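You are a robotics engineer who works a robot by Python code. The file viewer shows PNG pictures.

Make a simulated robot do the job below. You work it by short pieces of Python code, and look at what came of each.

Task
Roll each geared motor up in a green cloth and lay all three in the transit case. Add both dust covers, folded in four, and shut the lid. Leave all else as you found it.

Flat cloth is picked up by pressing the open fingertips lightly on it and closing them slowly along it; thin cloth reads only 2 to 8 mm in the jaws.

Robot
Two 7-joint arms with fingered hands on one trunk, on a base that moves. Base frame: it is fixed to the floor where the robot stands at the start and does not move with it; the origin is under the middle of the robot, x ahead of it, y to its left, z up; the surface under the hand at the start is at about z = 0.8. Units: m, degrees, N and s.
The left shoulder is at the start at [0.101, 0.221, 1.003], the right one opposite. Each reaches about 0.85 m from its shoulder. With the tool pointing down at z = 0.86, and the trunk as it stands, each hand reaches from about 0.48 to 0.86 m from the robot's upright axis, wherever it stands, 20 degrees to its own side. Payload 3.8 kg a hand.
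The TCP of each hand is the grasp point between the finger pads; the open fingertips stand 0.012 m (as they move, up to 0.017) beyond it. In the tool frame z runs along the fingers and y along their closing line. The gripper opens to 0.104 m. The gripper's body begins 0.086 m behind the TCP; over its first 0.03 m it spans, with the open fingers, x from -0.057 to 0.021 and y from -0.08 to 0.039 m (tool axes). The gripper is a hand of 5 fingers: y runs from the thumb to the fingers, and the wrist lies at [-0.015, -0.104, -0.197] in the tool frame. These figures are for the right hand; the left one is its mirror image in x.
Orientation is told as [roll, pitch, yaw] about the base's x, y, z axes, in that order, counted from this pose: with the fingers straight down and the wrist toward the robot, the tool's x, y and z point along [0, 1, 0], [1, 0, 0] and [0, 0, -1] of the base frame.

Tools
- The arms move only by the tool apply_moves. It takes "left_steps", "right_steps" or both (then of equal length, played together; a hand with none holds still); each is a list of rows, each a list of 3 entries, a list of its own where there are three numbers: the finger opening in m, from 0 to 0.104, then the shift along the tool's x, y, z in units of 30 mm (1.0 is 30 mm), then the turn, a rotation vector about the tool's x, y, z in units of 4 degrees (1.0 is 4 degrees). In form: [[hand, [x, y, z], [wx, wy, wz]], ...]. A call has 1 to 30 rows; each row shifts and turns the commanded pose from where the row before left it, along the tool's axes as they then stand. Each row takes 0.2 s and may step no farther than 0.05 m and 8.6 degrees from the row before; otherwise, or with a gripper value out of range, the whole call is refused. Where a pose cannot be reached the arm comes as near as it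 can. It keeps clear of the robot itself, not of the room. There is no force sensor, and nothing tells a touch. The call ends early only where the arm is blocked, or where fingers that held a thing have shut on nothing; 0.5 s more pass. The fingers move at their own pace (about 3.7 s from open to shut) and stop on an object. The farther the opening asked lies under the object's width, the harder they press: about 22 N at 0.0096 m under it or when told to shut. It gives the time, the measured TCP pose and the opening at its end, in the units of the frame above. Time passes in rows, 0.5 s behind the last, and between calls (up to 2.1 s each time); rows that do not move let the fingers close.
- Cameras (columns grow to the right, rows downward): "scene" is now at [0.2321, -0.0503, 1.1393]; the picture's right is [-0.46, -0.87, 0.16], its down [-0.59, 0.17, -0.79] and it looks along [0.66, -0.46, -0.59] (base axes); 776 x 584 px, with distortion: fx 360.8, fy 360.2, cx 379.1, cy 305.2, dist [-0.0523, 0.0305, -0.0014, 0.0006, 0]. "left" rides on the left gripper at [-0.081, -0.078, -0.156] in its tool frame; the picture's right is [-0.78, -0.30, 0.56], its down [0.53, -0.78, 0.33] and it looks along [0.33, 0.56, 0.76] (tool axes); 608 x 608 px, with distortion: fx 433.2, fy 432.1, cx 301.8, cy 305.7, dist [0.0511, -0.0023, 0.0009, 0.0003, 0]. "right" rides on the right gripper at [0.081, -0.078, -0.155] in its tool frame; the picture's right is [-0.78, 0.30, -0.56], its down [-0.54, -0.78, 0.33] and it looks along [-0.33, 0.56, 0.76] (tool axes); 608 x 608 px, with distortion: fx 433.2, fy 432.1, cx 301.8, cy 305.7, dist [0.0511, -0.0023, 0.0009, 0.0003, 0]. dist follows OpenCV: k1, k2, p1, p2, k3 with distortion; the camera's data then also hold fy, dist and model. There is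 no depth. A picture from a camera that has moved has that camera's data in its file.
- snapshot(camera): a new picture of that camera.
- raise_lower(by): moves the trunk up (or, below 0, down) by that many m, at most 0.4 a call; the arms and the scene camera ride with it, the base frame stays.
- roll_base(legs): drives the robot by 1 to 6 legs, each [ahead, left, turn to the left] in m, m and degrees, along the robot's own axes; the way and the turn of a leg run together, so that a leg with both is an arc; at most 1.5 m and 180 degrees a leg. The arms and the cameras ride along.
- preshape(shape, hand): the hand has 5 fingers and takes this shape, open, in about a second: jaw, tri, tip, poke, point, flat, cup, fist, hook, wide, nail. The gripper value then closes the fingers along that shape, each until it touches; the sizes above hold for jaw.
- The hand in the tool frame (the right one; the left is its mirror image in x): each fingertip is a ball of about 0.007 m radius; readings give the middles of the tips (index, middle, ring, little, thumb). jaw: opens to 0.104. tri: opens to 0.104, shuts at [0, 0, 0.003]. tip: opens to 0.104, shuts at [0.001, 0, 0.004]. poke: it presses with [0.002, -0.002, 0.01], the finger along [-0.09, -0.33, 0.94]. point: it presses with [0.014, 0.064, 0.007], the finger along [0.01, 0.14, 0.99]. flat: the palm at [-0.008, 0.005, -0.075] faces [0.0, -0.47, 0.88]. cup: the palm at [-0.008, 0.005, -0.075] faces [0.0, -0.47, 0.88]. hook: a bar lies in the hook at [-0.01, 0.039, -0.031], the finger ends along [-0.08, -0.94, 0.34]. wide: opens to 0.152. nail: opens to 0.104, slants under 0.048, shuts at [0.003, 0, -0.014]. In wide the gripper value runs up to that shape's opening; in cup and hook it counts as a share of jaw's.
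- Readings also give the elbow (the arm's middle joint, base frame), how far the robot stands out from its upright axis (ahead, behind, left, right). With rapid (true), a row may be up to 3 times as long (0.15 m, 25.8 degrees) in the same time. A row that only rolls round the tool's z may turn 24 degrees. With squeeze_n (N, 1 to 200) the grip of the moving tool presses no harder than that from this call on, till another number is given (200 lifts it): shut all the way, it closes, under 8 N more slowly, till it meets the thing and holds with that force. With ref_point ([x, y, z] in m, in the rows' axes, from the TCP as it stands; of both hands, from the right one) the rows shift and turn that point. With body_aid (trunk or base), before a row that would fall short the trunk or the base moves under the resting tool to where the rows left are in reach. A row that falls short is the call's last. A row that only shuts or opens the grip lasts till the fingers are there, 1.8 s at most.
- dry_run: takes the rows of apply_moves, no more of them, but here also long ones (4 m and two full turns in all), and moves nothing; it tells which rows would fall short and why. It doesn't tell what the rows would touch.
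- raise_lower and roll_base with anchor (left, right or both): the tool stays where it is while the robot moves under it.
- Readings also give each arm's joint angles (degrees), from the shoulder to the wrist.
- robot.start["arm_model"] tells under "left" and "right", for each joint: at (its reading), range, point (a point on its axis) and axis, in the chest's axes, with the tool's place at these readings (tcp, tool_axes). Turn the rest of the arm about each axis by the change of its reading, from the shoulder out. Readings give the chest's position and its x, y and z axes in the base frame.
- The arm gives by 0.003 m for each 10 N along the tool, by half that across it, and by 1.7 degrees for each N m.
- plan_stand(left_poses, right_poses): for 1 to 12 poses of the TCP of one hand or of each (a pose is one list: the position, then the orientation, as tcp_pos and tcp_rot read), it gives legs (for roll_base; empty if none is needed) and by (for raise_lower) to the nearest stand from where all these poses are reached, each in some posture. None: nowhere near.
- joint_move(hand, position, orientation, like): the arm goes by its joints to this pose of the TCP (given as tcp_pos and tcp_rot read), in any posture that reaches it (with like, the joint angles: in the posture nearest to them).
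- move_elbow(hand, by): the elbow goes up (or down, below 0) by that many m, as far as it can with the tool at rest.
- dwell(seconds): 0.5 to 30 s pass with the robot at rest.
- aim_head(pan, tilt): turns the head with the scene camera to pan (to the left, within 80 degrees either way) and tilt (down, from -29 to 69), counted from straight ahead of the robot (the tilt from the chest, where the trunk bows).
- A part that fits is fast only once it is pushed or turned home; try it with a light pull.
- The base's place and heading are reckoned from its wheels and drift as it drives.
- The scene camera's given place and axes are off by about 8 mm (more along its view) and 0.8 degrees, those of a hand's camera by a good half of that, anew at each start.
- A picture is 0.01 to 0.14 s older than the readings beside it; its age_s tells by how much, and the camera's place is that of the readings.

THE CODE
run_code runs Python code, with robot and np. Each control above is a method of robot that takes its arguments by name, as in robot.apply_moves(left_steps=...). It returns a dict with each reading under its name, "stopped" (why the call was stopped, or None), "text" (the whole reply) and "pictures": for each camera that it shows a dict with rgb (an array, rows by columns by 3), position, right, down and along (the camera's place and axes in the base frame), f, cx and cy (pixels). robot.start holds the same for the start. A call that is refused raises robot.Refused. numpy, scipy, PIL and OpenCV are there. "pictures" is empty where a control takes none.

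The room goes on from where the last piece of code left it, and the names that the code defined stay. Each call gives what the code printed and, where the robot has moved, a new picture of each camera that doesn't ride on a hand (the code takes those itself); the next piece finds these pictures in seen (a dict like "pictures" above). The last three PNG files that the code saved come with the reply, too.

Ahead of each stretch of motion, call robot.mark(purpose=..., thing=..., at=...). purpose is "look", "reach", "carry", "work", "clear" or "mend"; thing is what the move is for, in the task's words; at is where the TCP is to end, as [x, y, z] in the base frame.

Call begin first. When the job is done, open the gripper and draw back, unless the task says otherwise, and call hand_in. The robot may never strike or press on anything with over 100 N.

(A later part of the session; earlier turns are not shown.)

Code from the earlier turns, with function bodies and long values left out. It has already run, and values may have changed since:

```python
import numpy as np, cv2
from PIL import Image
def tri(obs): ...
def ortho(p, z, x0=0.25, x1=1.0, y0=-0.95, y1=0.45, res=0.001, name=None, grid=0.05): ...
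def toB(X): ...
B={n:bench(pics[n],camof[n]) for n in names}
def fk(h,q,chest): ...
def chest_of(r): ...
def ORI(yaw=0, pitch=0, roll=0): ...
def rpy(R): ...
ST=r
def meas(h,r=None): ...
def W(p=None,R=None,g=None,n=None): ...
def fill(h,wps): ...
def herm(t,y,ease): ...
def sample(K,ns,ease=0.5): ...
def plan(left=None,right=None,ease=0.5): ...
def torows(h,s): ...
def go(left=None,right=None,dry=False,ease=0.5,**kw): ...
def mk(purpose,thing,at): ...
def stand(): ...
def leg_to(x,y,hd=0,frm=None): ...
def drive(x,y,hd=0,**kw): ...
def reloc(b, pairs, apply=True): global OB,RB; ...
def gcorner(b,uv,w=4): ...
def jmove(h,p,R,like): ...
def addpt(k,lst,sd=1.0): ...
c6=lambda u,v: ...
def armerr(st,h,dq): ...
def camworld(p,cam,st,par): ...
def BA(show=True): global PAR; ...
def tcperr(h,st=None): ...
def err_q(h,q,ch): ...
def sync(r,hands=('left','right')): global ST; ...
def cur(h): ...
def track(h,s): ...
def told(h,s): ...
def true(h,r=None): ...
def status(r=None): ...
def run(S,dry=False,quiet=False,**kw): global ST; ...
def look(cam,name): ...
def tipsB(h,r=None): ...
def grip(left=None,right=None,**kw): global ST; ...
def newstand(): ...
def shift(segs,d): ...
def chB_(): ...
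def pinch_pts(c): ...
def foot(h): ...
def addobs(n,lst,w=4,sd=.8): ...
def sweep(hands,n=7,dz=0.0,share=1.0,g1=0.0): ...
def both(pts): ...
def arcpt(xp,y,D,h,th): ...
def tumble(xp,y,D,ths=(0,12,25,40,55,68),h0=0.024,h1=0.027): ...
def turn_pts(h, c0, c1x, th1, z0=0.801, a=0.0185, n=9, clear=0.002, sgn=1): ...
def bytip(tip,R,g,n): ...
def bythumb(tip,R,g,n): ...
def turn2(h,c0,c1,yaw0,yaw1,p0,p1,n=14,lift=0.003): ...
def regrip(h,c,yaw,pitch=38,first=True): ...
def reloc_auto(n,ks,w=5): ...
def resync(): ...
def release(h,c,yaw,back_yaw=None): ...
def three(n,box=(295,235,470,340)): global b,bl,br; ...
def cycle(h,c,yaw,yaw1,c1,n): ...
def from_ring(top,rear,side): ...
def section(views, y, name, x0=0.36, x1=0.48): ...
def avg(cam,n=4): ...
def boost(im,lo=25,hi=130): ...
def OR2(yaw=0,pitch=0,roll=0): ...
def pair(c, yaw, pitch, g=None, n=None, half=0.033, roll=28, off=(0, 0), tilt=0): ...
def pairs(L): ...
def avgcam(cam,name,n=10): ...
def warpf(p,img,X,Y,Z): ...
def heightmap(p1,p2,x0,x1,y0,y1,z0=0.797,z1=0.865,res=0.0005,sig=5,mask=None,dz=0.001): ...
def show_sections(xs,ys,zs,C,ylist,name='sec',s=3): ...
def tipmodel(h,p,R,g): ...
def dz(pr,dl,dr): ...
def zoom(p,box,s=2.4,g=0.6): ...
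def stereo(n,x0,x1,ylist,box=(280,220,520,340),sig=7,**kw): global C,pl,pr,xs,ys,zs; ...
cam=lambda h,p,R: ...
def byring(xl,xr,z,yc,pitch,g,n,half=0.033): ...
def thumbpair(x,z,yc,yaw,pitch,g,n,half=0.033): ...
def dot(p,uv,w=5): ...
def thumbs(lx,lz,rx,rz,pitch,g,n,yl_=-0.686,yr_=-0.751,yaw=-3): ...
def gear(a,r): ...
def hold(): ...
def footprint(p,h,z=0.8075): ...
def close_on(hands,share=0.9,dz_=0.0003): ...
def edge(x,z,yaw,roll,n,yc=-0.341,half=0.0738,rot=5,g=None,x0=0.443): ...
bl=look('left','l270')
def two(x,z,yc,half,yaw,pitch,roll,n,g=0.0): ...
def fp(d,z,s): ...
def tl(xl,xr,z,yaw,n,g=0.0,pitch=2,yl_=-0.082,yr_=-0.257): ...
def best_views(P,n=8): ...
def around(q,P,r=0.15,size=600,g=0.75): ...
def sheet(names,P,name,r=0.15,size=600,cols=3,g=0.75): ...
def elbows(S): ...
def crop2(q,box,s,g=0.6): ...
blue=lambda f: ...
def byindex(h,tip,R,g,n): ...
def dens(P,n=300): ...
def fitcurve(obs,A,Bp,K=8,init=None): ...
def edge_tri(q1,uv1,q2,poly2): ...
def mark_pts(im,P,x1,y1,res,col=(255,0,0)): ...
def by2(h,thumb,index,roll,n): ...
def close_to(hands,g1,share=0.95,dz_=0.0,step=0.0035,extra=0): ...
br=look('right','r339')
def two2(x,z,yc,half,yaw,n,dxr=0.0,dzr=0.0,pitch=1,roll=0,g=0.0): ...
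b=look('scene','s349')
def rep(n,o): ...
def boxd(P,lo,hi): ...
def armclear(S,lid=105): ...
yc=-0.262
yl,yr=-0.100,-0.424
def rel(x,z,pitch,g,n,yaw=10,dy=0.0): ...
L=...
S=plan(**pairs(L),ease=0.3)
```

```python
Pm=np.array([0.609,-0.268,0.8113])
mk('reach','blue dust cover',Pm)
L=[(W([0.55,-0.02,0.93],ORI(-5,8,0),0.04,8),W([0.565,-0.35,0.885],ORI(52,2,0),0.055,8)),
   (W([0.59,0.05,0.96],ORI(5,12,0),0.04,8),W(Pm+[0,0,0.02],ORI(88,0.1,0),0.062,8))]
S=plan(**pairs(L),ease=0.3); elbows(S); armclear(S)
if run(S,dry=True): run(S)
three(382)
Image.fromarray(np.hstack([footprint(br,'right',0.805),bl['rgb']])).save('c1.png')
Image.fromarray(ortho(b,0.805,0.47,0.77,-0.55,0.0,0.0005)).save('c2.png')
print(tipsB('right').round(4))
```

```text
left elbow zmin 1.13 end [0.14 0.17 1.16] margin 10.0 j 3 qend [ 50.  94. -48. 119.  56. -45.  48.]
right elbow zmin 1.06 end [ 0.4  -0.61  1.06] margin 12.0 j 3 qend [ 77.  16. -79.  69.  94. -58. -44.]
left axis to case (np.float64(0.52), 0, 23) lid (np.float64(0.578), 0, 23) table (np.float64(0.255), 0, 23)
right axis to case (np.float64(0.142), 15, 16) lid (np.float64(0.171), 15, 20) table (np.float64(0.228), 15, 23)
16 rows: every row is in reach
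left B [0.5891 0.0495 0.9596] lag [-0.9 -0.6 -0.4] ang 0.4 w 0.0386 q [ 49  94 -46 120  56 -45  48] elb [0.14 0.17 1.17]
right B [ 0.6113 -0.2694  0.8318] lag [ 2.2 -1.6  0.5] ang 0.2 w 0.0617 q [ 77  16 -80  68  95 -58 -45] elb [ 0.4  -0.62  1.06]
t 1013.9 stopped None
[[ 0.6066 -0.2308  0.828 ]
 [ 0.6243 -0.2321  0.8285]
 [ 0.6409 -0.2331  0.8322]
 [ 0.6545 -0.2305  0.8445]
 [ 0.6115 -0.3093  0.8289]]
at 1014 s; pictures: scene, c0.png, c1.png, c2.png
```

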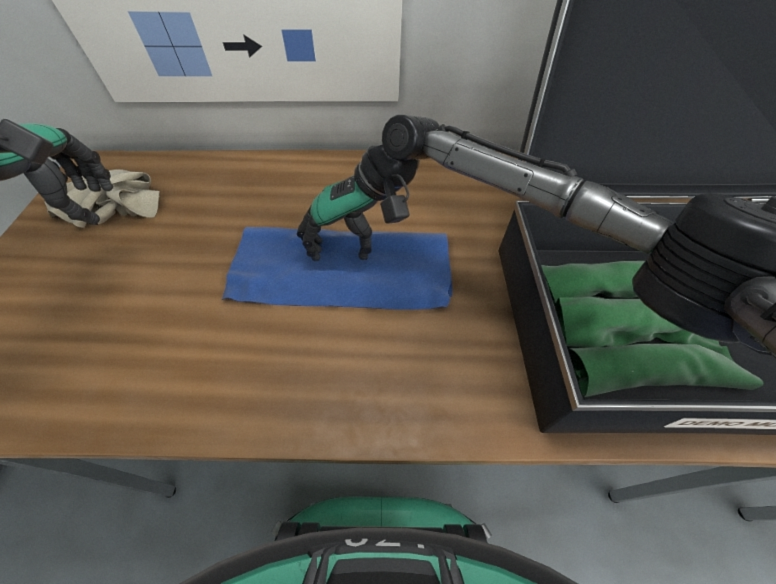

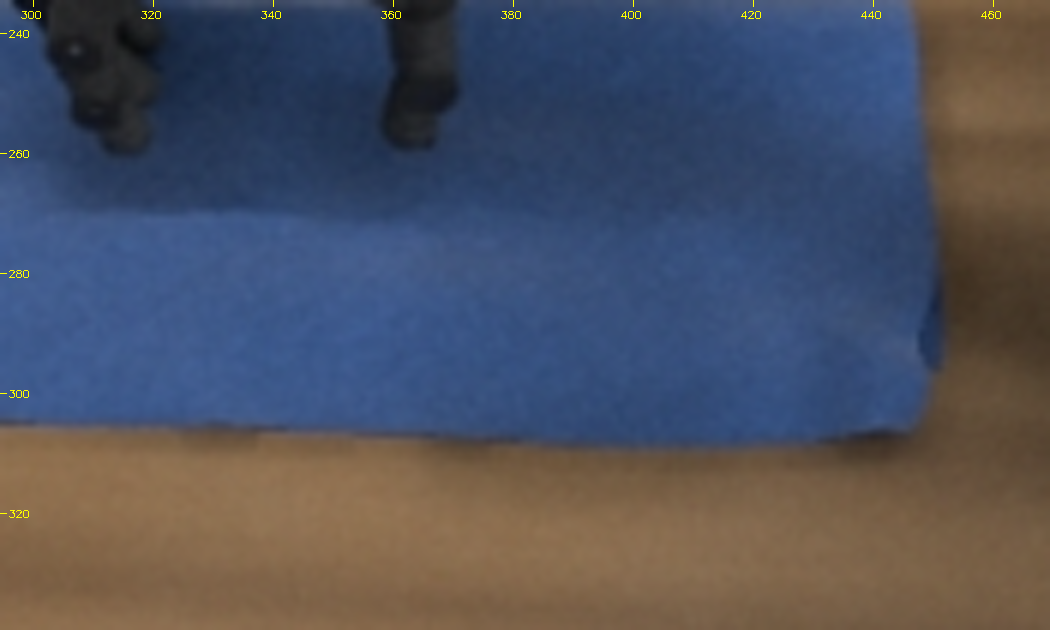

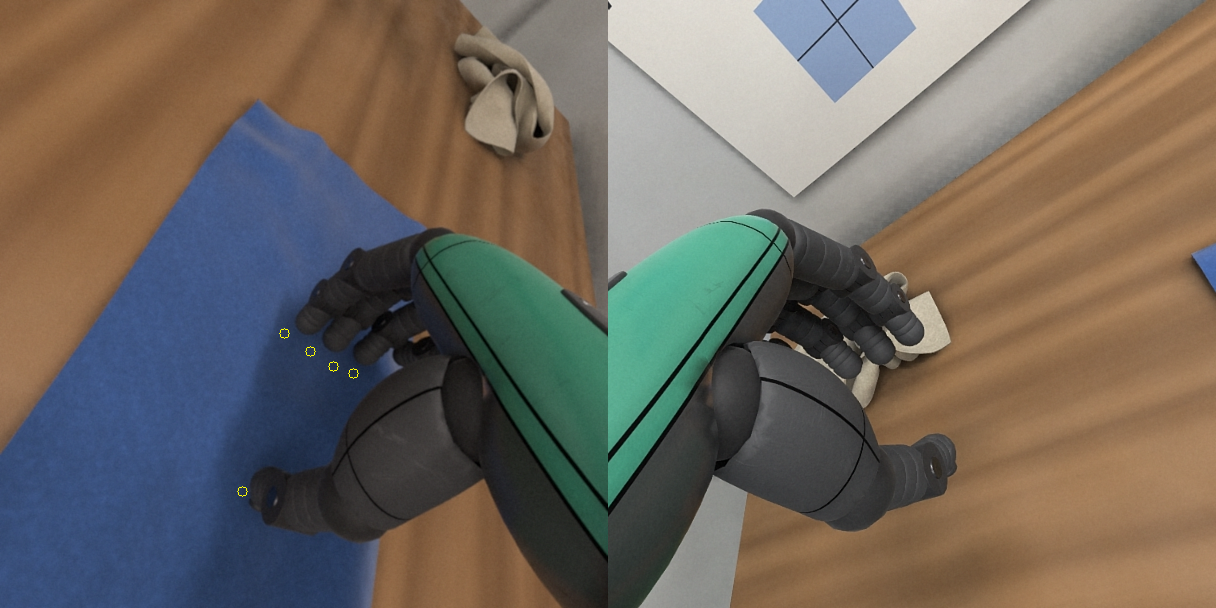

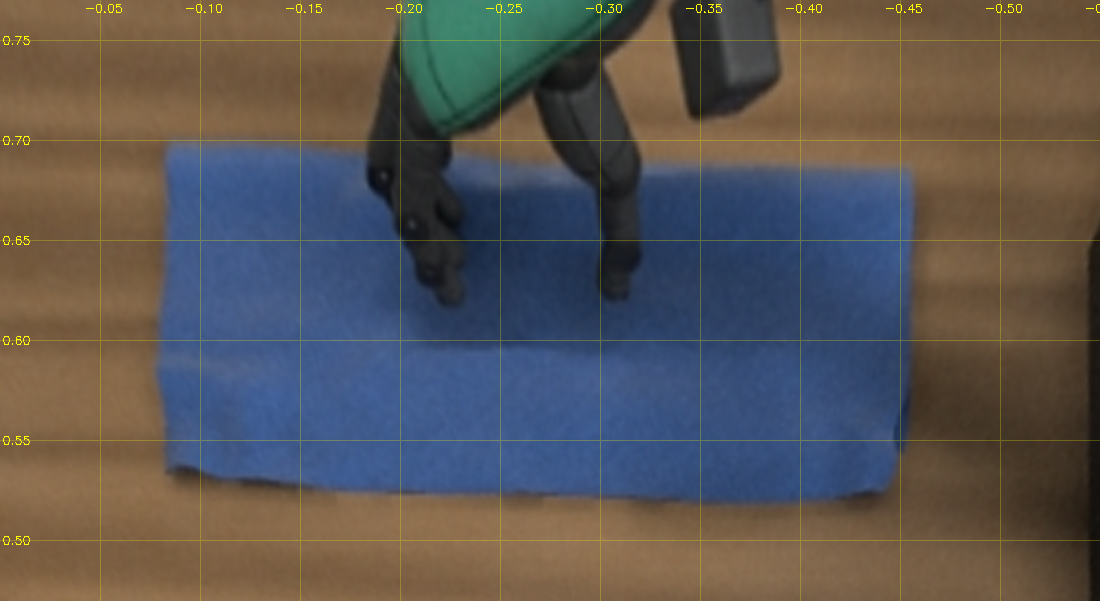

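```python
Pm=np.array([0.609,-0.2665,0.8113]); Rm=ORI(88,0.1,0)
go(right=[W(Pm+[0,0,0.004],Rm,0.062,3),W(Pm,Rm,0.062,3)])
print(tipsB('right').round(4)); print(np.array(ST['right_fingertips']).round(4))
```

```text
left B [0.5892 0.0501 0.9603] lag [-0.9  0.   0.3] ang 0.4 w 0.0386 q [ 49  94 -46 119  56 -45  47] elb [0.14 0.17 1.17]
right B [ 0.6115 -0.2673  0.8135] lag [ 2.4 -1.   2.3] ang 0.3 w 0.0617 q [ 75  15 -80  66  94 -57 -47] elb [ 0.4  -0.61  1.05]
t 1015.3 stopped None
[[ 0.6069 -0.2287  0.8097]
 [ 0.6246 -0.23    0.8102]
 [ 0.6412 -0.2311  0.814 ]
 [ 0.6547 -0.2285  0.8262]
 [ 0.6099 -0.3066  0.8103]]
[[ 0.0062  0.0384  0.0038]
 [-0.0116  0.0378  0.0033]
 [-0.0282  0.0374 -0.0004]
 [-0.0417  0.0405 -0.0126]
 [ 0.0001 -0.0393  0.0032]]
at 1015 s; pictures: scene
```

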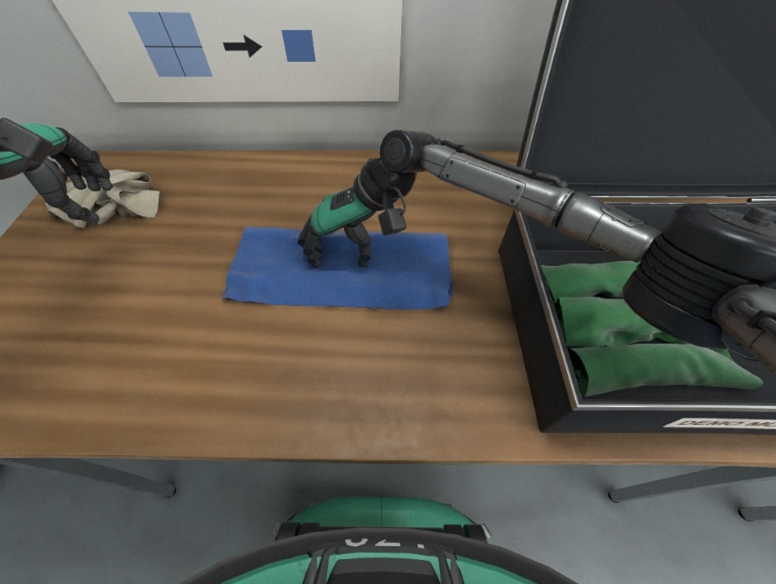

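```python
mk('work','blue dust cover',Pm)
close_to(['right'],0.036,share=0)
three(383)
Image.fromarray(np.hstack([crop2(b,(210,200,470,330),3.2),crop2(br,(150,260,450,560),416/300)[:416]])).save('c0.png')
Image.fromarray(ortho(b,0.805,0.47,0.77,-0.55,0.0,0.0005)).save('c2.png')
```

```text
left B [0.5888 0.0501 0.9601] lag [-1.2  0.1  0.1] ang 0.4 w 0.0386 q [ 49  94 -46 119  56 -45  47] elb [0.14 0.17 1.17]
right B [ 0.6117 -0.267   0.8135] lag [ 2.5 -0.8  2.3] ang 0.4 w 0.0327 q [ 75  15 -80  66  94 -57 -47] elb [ 0.4  -0.61  1.05]
t 1018.2 stopped None
right [[0.0056, 0.0243, 0.0043], [-0.0105, 0.0241, 0.0039], [0.0004, -0.0216, 0.0032]]
at 1018 s; pictures: scene, c1.png, c0.png, c2.png
```

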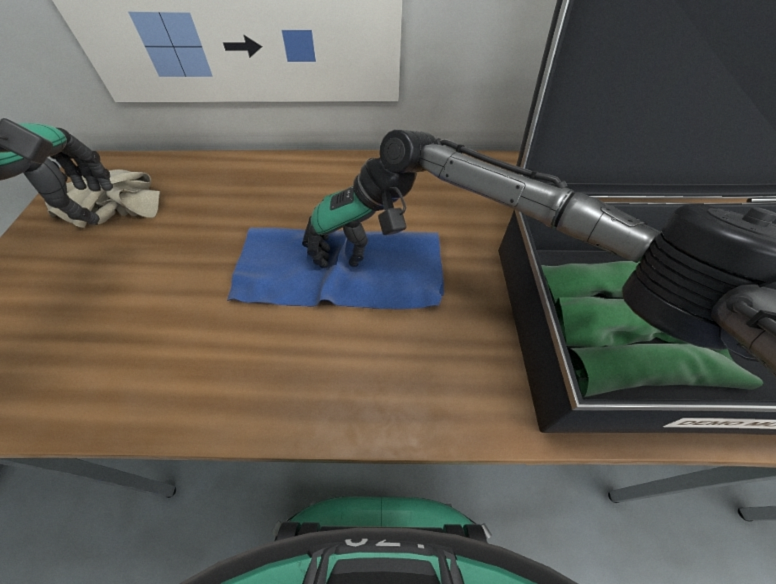

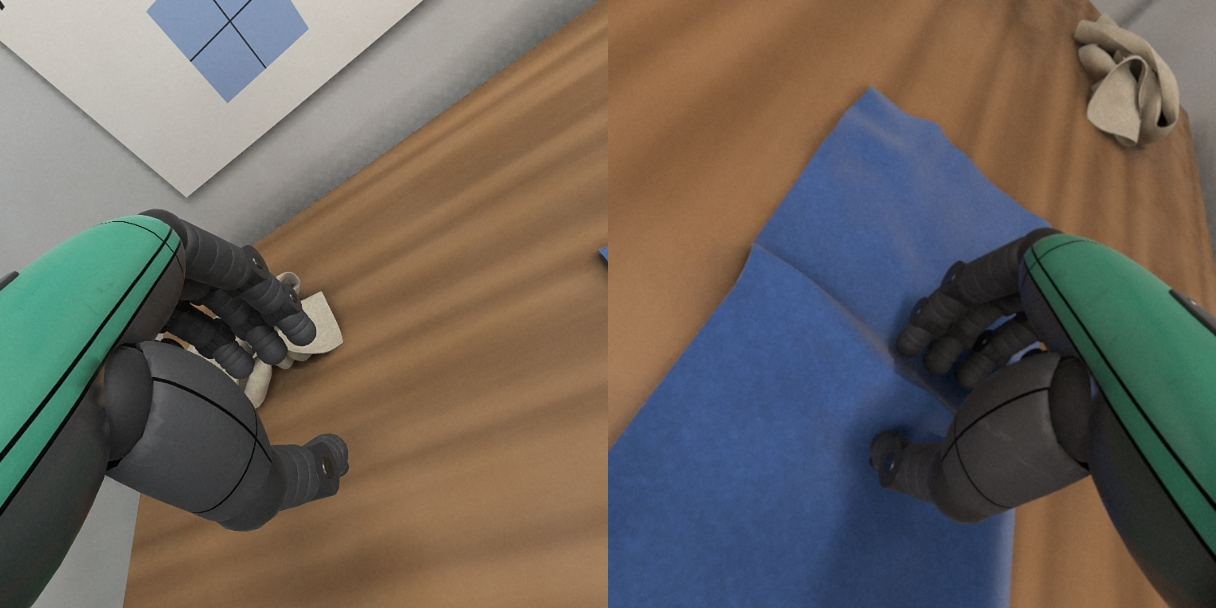

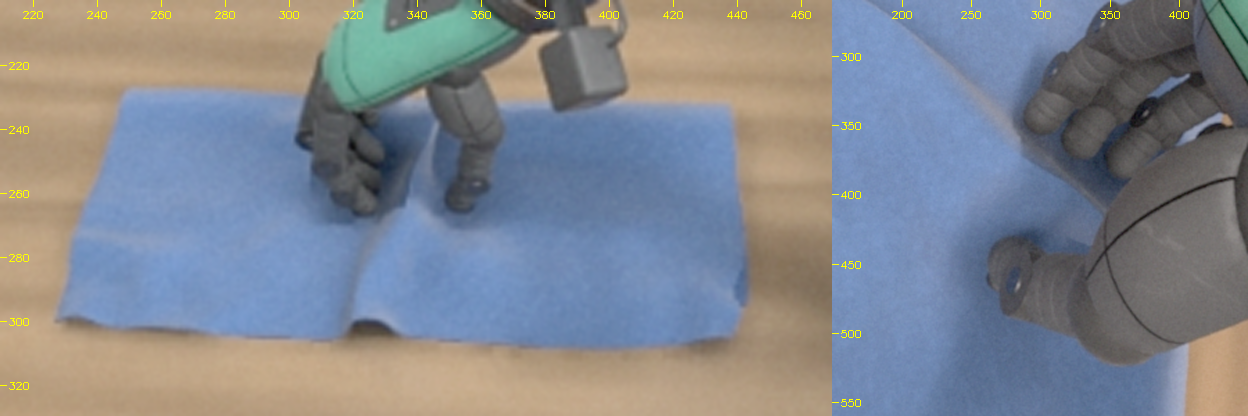

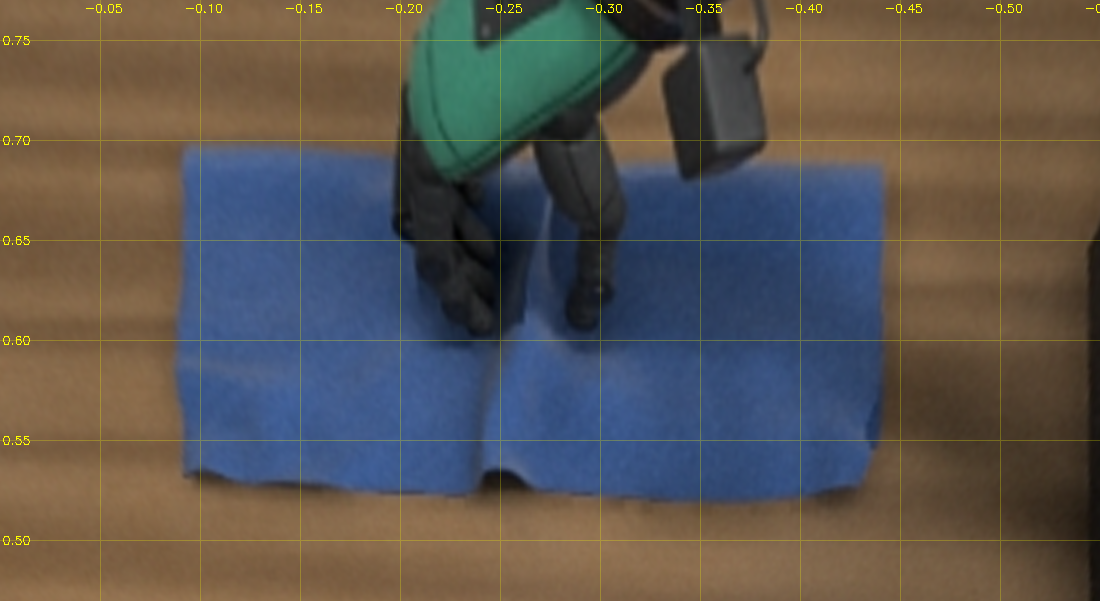

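```python
close_to(['right'],0.012,share=0,extra=1)
three(384)
Image.fromarray(np.hstack([crop2(b,(210,200,470,330),3.2),crop2(br,(150,260,450,560),416/300)[:416]])).save('c0.png')
Image.fromarray(ortho(b,0.805,0.47,0.77,-0.55,0.0,0.0005)).save('c2.png')
```

```text
left B [0.5891 0.0499 0.96  ] lag [-0.9 -0.2 -0. ] ang 0.4 w 0.0386 q [ 49  94 -46 119  56 -45  47] elb [0.14 0.17 1.17]
right B [ 0.6116 -0.2676  0.8127] lag [ 2.4 -1.6  1.6] ang 0.3 w 0.0106 q [ 75  15 -80  66  94 -57 -47] elb [ 0.39 -0.61  1.05]
t 1021.3 stopped None
right [[0.0064, 0.0122, 0.0034], [-0.0109, 0.0121, 0.0026], [0.0029, -0.0029, -0.0003]]
at 1021 s; pictures: scene, c1.png, c0.png, c2.png
```

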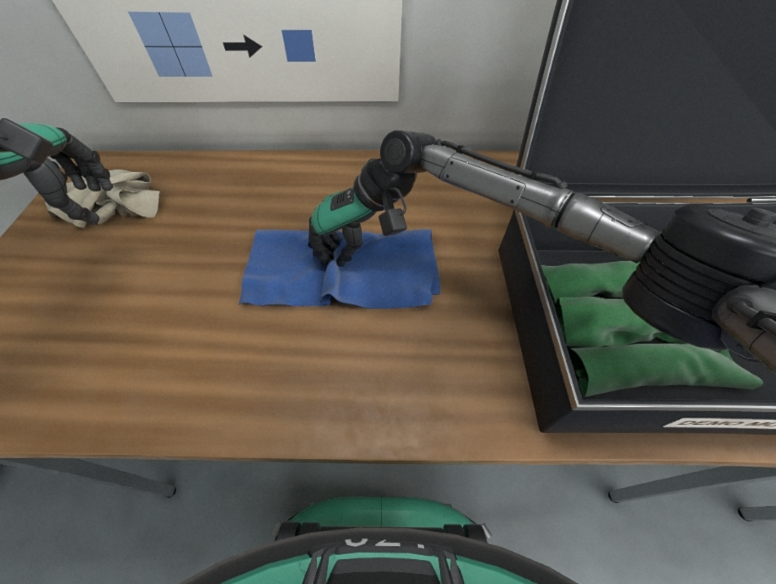

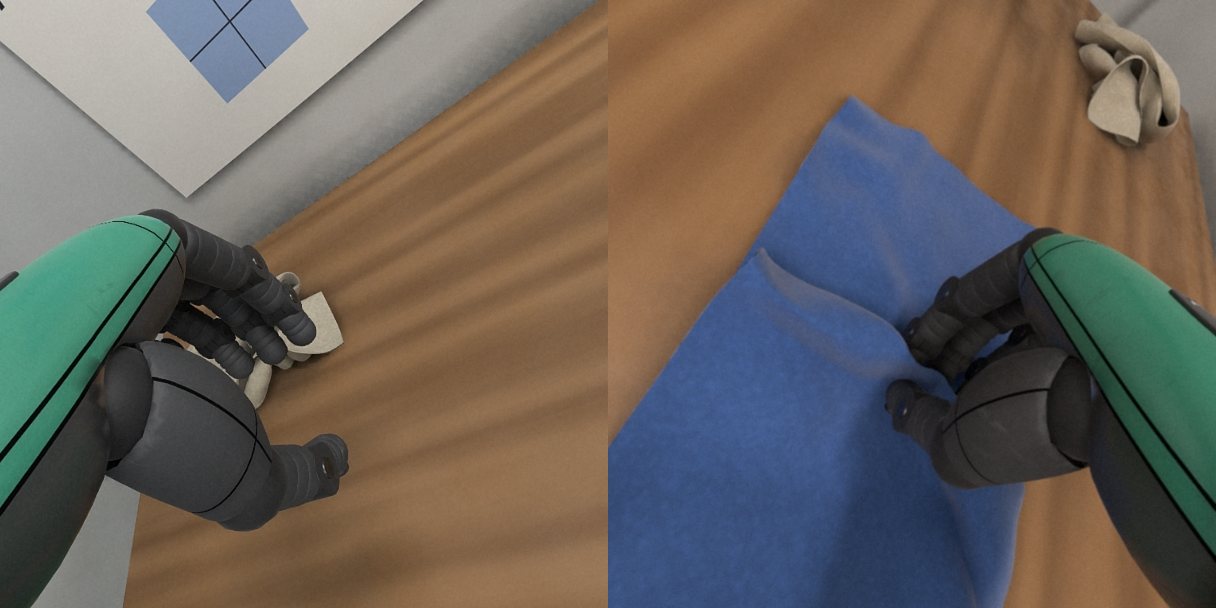

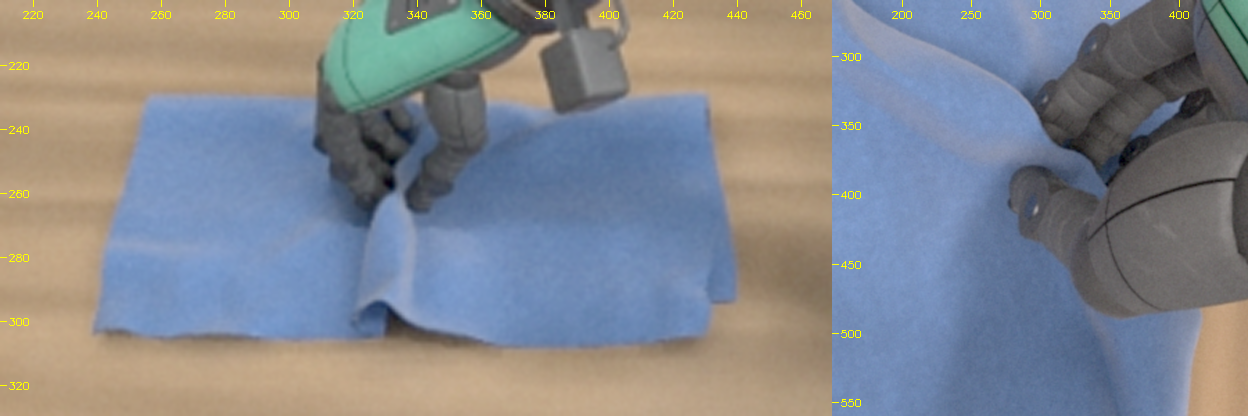

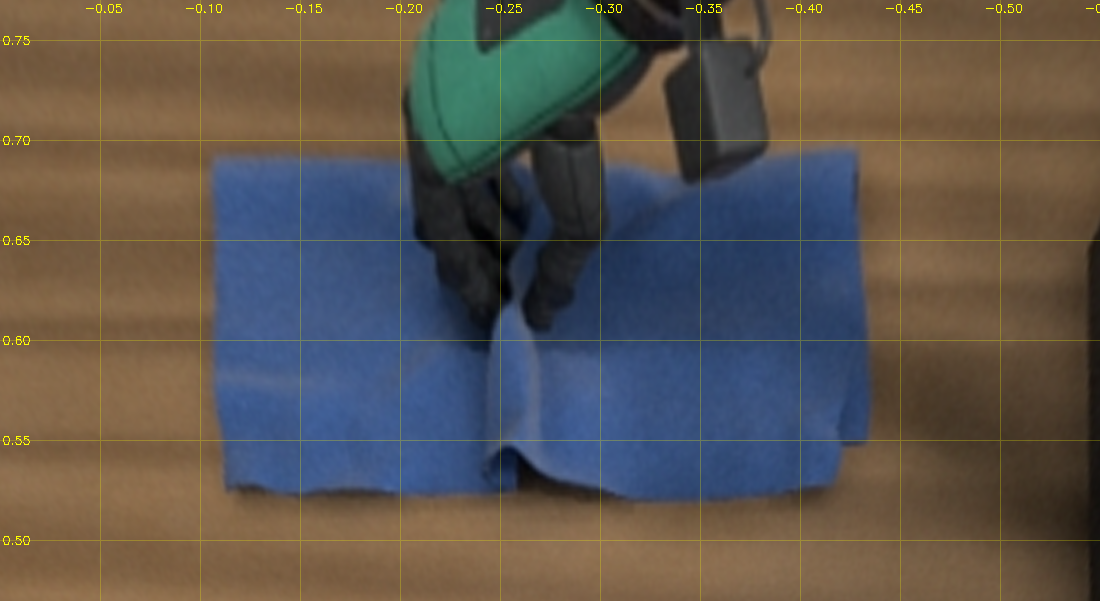

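```python
mk('carry','blue dust cover',[0.56,-0.33,1.06])
S=plan(right=[W([0.609,-0.265,0.85],Rm,0.0,4),W([0.607,-0.265,0.93],ORI(86,0,0),0.0,5),W([0.595,-0.275,1.0],ORI(76,0,0),0.0,5),W([0.56,-0.34,1.07],ORI(45,0,0),0.0,8)],ease=0.2); elbows(S); armclear(S)
if run(S,dry=True): run(S)
three(385)
Image.fromarray(np.hstack([crop2(b,(270,80,500,300),3),crop2(br,(100,220,450,560),660/340)[:660]])).save('c0.png')
```

```text
right elbow zmin 1.05 end [ 0.37 -0.72  1.17] margin 36.0 j 3 qend [100.  37. -74. 108.  81. -73.  28.]
right axis to case (np.float64(0.134), 0, 16) lid (np.float64(0.17), 0, 20) table (np.float64(0.213), 0, 23)
22 rows: every row is in reach
left B [0.5893 0.05   0.9602] lag [-0.8 -0.1  0.2] ang 0.4 w 0.0386 q [ 49  94 -46 119  56 -45  47] elb [0.14 0.17 1.17]
right B [ 0.5605 -0.3408  1.0713] lag [ 0.5 -0.9  1.4] ang 0.5 w 0.0059 q [103  38 -77 108  82 -71  27] elb [ 0.37 -0.72  1.18]
t 1026.1 stopped None
at 1028 s; pictures: scene, s385.png, c1.png, c0.png
```

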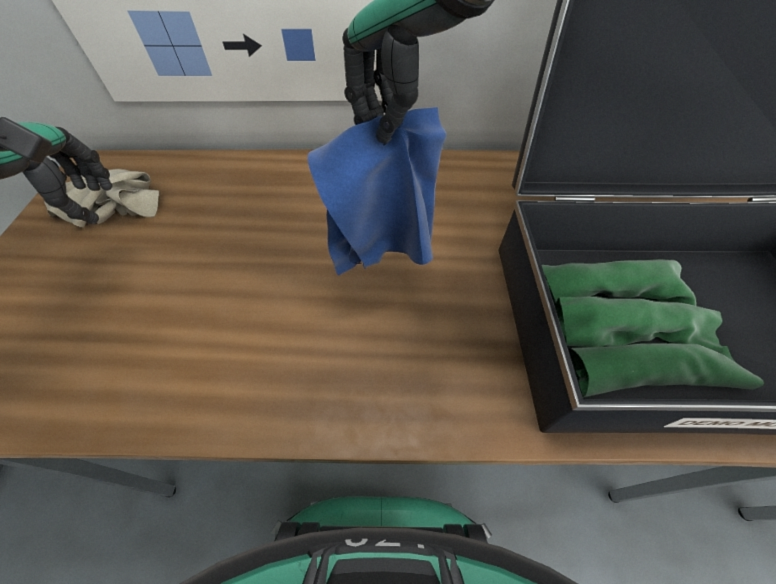

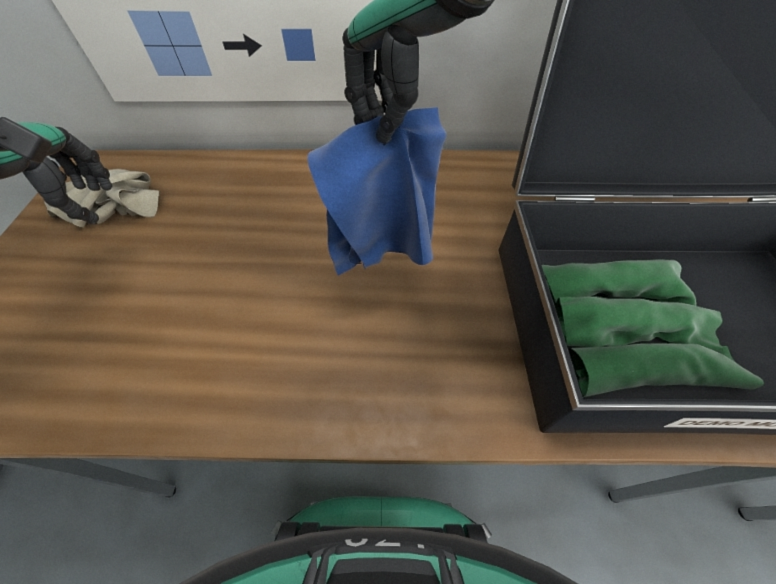

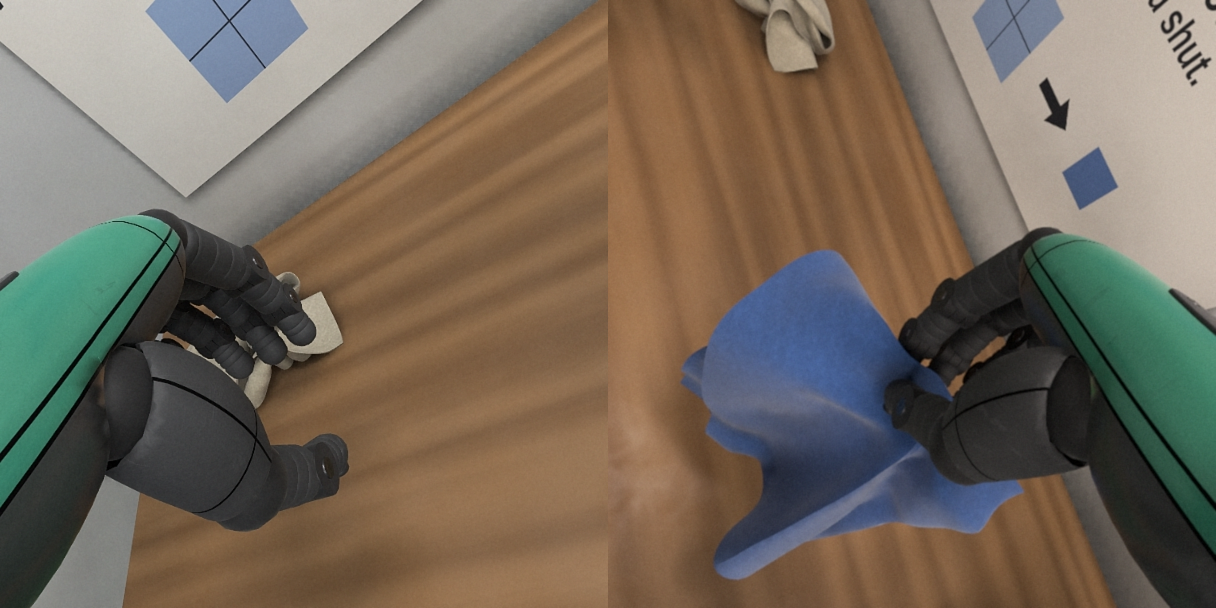

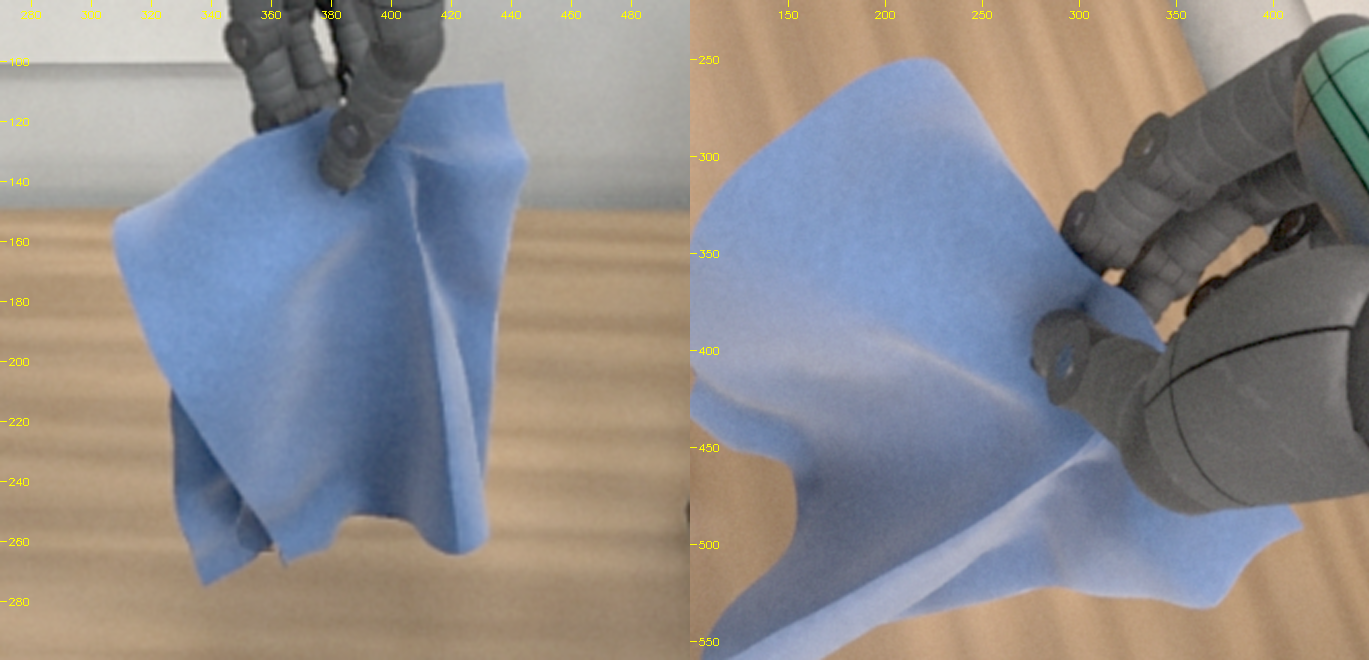

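```python
ims=[]
for k in ['s352','s353','s354','s356','s357','s358']:
    ims.append(cv2.resize(B[k]['rgb'],(517,389)))
Image.fromarray(np.vstack([np.hstack(ims[:3]),np.hstack(ims[3:])])).save('c0.png')
ims=[cv2.resize(B[k]['rgb'],(500,500)) for k in ['r352','r353','r354','r356','r357','r358'] if k in B]
while len(ims)<6: ims.append(ims[0]*0)
Image.fromarray(np.vstack([np.hstack(ims[:3]),np.hstack(ims[3:])])).save('c1.png')
```

```text
at 1028 s; pictures: c0.png, c1.png
```

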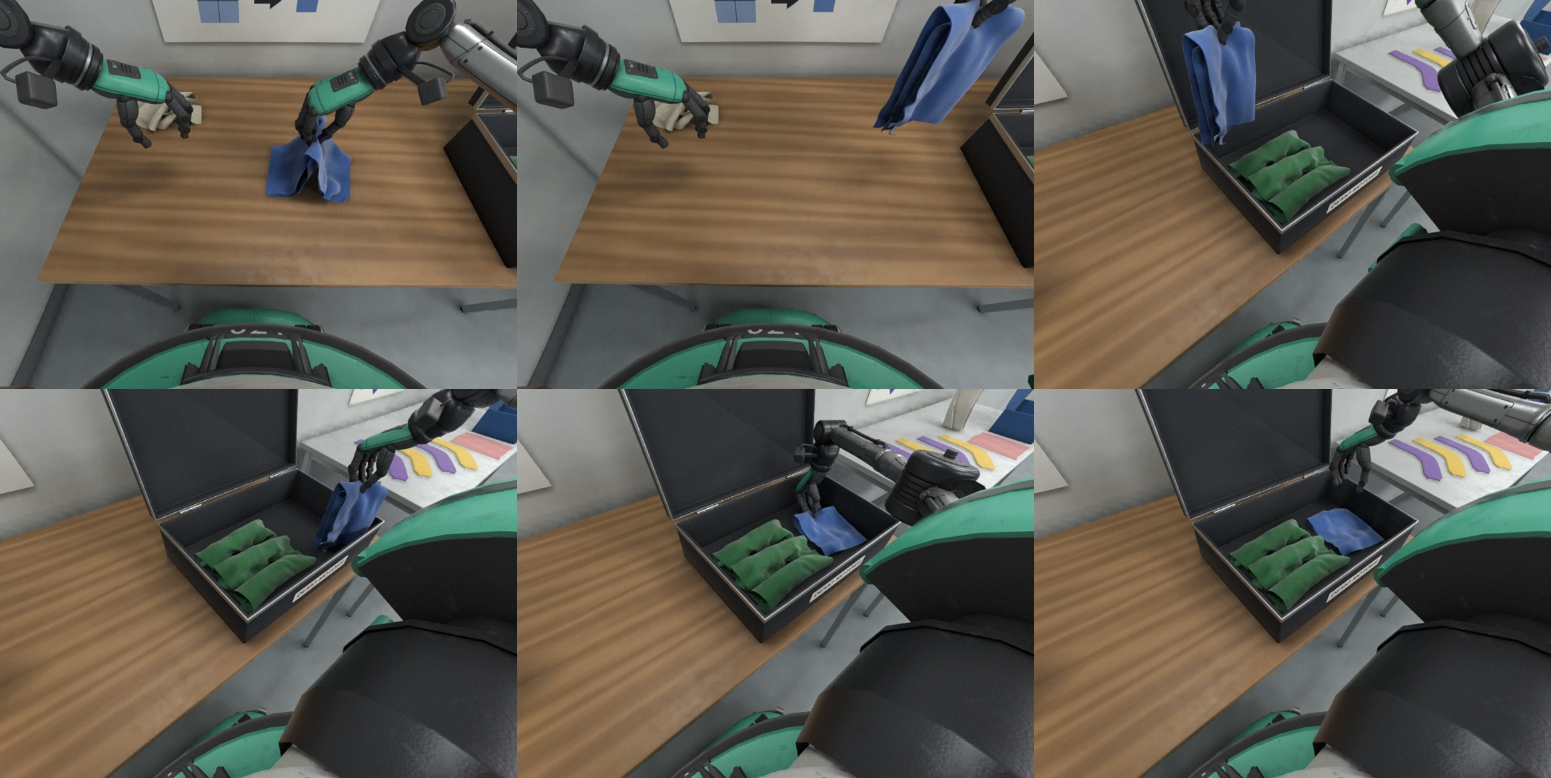

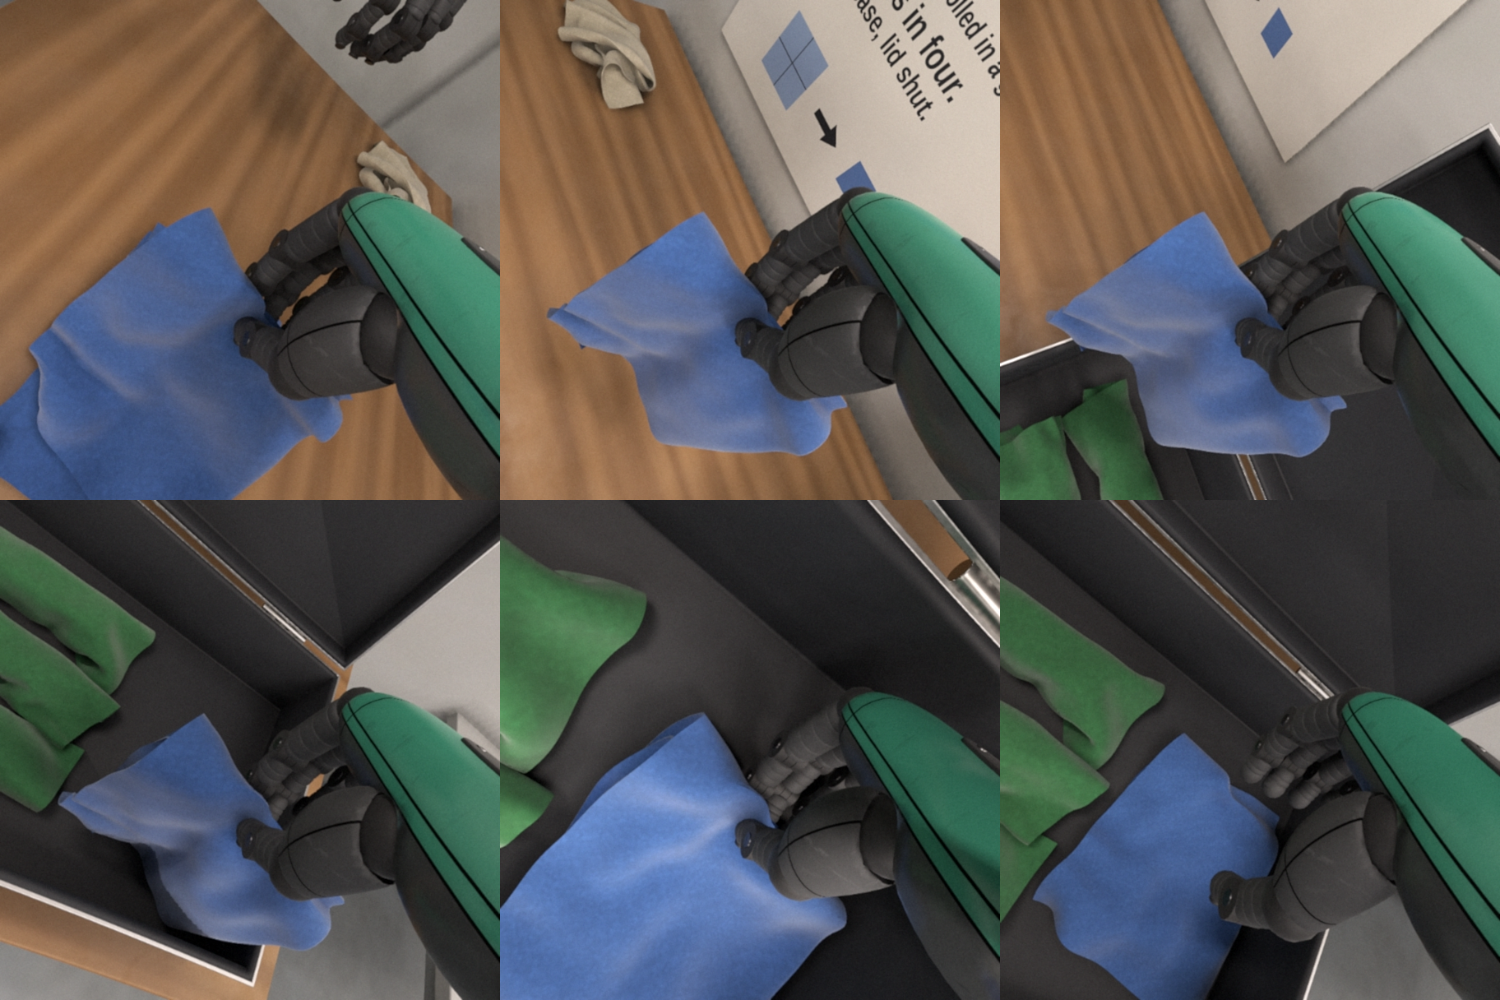

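```python
P0,R0=true('right')
def rept(n,o):
    X,e=tri(o); print(n,X,'tool',((X-P0)@R0).round(3),np.abs(e).max())
rept('top left',[(b,(310,152)),(br,(220,251))])
rept('top right',[(b,(437,107)),(br,(414,491))])
rept('kink right',[(b,(445,133)),(br,(367,532))])
rept('near corner',[(b,(365,268)),(br,(99,429))])
rept('far corner',[(b,(338,274)),(br,(75,383))])
rept('fin tip',[(b,(423,264)),(br,(112,572))])
rept('fin top',[(b,(406,135)),(br,(312,445))])
hr=[(99,429),(125,449),(152,458),(155,490),(140,512),(107,550),(112,575)]
for uv in [(380,262),(386,251),(396,251),(406,252),(412,260)]:
    X,e=edge_tri(b,uv,br,hr); print(uv,((X-P0)@R0).round(3),e)
qs=avgcam('scene','s386',8); qr=avgcam('right','r386',8)
Image.fromarray(crop2(qs,(295,95,460,290),6)).save('c0.png')
Image.fromarray(crop2(qr,(60,235,430,600),3)).save('c1.png')
```

```text
top left [ 0.5602 -0.2615  1.0476] tool [0.057 0.056 0.023] 0.7
top right [ 0.5938 -0.3971  1.0795] tool [-0.063 -0.016 -0.008] 0.4
kink right [ 0.5757 -0.4066  1.061 ] tool [-0.057 -0.036  0.011] 0.5
near corner [ 0.5181 -0.3178  0.9038] tool [ 0.048 -0.014  0.167] 0.1
far corner [ 0.5131 -0.2821  0.8966] tool [0.077 0.008 0.174] 0.8
fin tip [ 0.4995 -0.3929  0.9355] tool [ 0.007 -0.08   0.136] 3.5
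fin top [ 0.5589 -0.3632  1.068 ] tool [-0.015 -0.017  0.003] 1.6
(380, 262) [ 0.022 -0.016  0.174] 0.0
(386, 251) [ 0.012 -0.018  0.159] 0.0
(396, 251) [ 0.001 -0.025  0.161] 0.2
(406, 252) [ 0.001 -0.044  0.148] 0.0
(412, 260) [ 0.011 -0.063  0.139] 0.0
at 1028 s; pictures: r386.png, c0.png, c1.png
```

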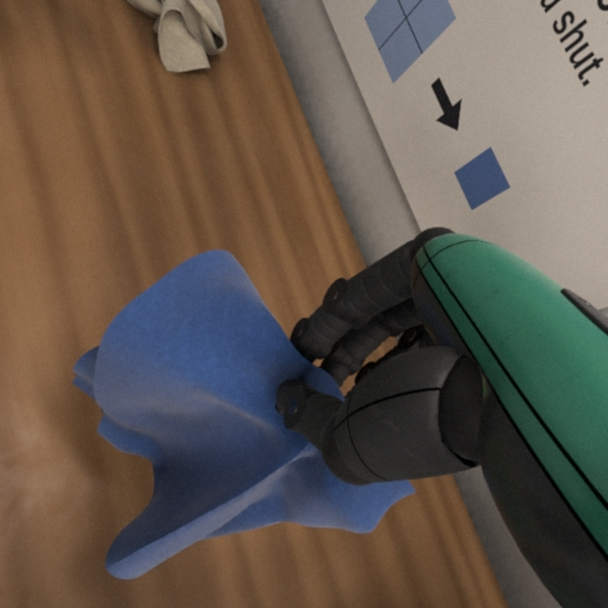

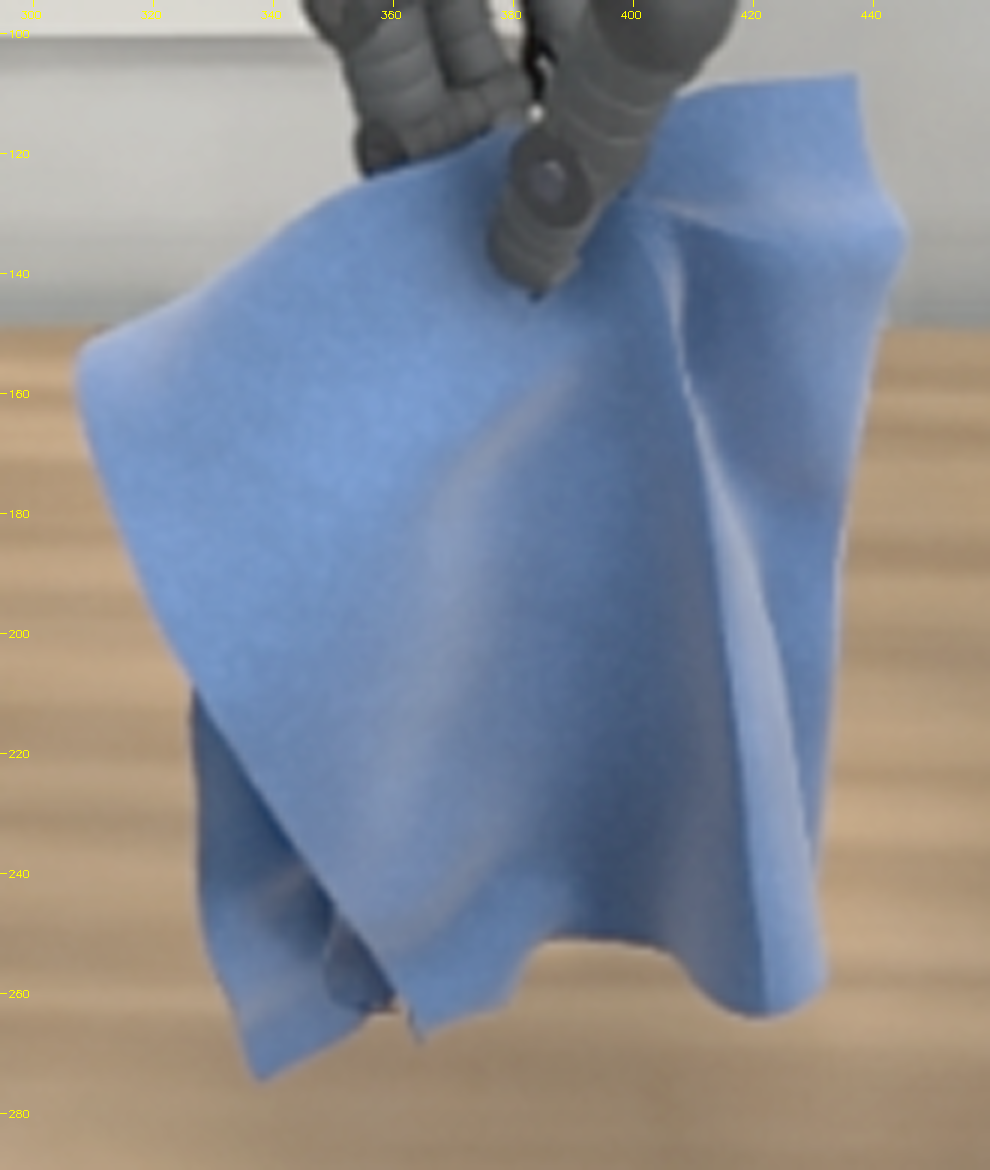

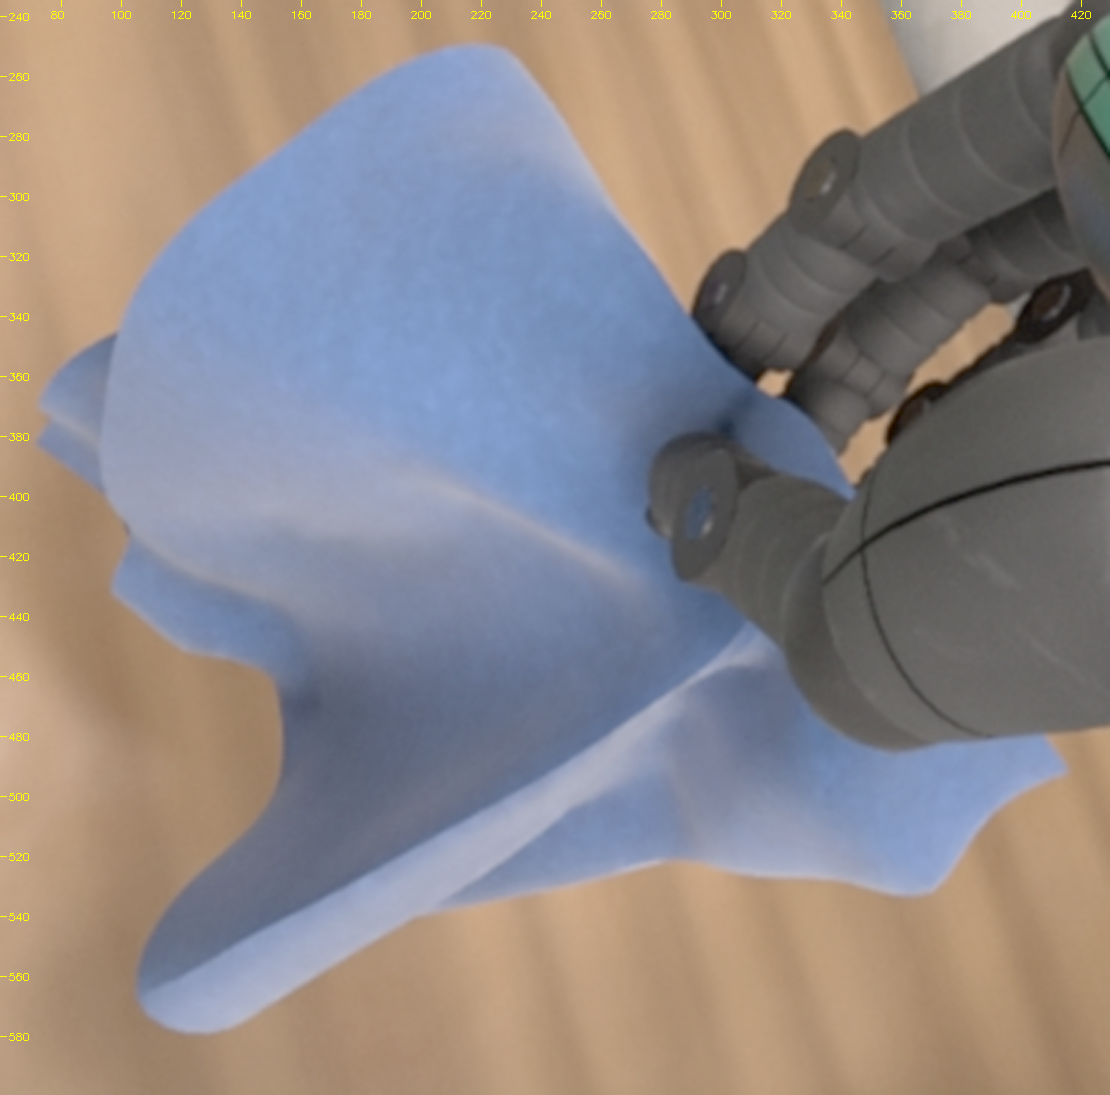

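```python
mk('carry','blue dust cover',[0.432,-0.94,1.005])
r=robot.aim_head(pan=-42,tilt=48); sync(r)
S=plan(right=[W([0.535,-0.47,1.12],ORI(33,0,0),0.0,6),W([0.49,-0.70,1.13],ORI(25,0,0),0.0,8),W([0.445,-0.90,1.11],ORI(22,0,0),0.0,8),W([0.432,-0.94,1.005],ORI(22,0,0),0.0,7)],ease=0.2); elbows(S); armclear(S)
if run(S,dry=True): run(S)
three(387)
Image.fromarray(crop2(b,(380,80,620,300),4)).save('c0.png')
```

```text
right elbow zmin 1.15 end [ 0.05 -0.85  1.15] margin 23.0 j 3 qend [101. 111. -84.  89. 114. -72. -46.]
right axis to case (np.float64(0.273), 0, 8) lid (np.float64(0.282), 0, 22) table (np.float64(0.373), 0, 5)
29 rows: every row is in reach
left B [0.5892 0.0498 0.96  ] lag [-0.2 -0.1  0.2] ang 0.0 w 0.0386 q [ 49  94 -46 119  57 -45  47] elb [0.14 0.17 1.17]
right B [ 0.4311 -0.9397  1.0022] lag [-1.1  0.3 -2.8] ang 0.2 w 0.0059 q [101 111 -85  89 115 -72 -47] elb [ 0.05 -0.85  1.15]
t 1035.6 stopped None
at 1036 s; pictures: scene, s387.png, c1.png, c0.png
```

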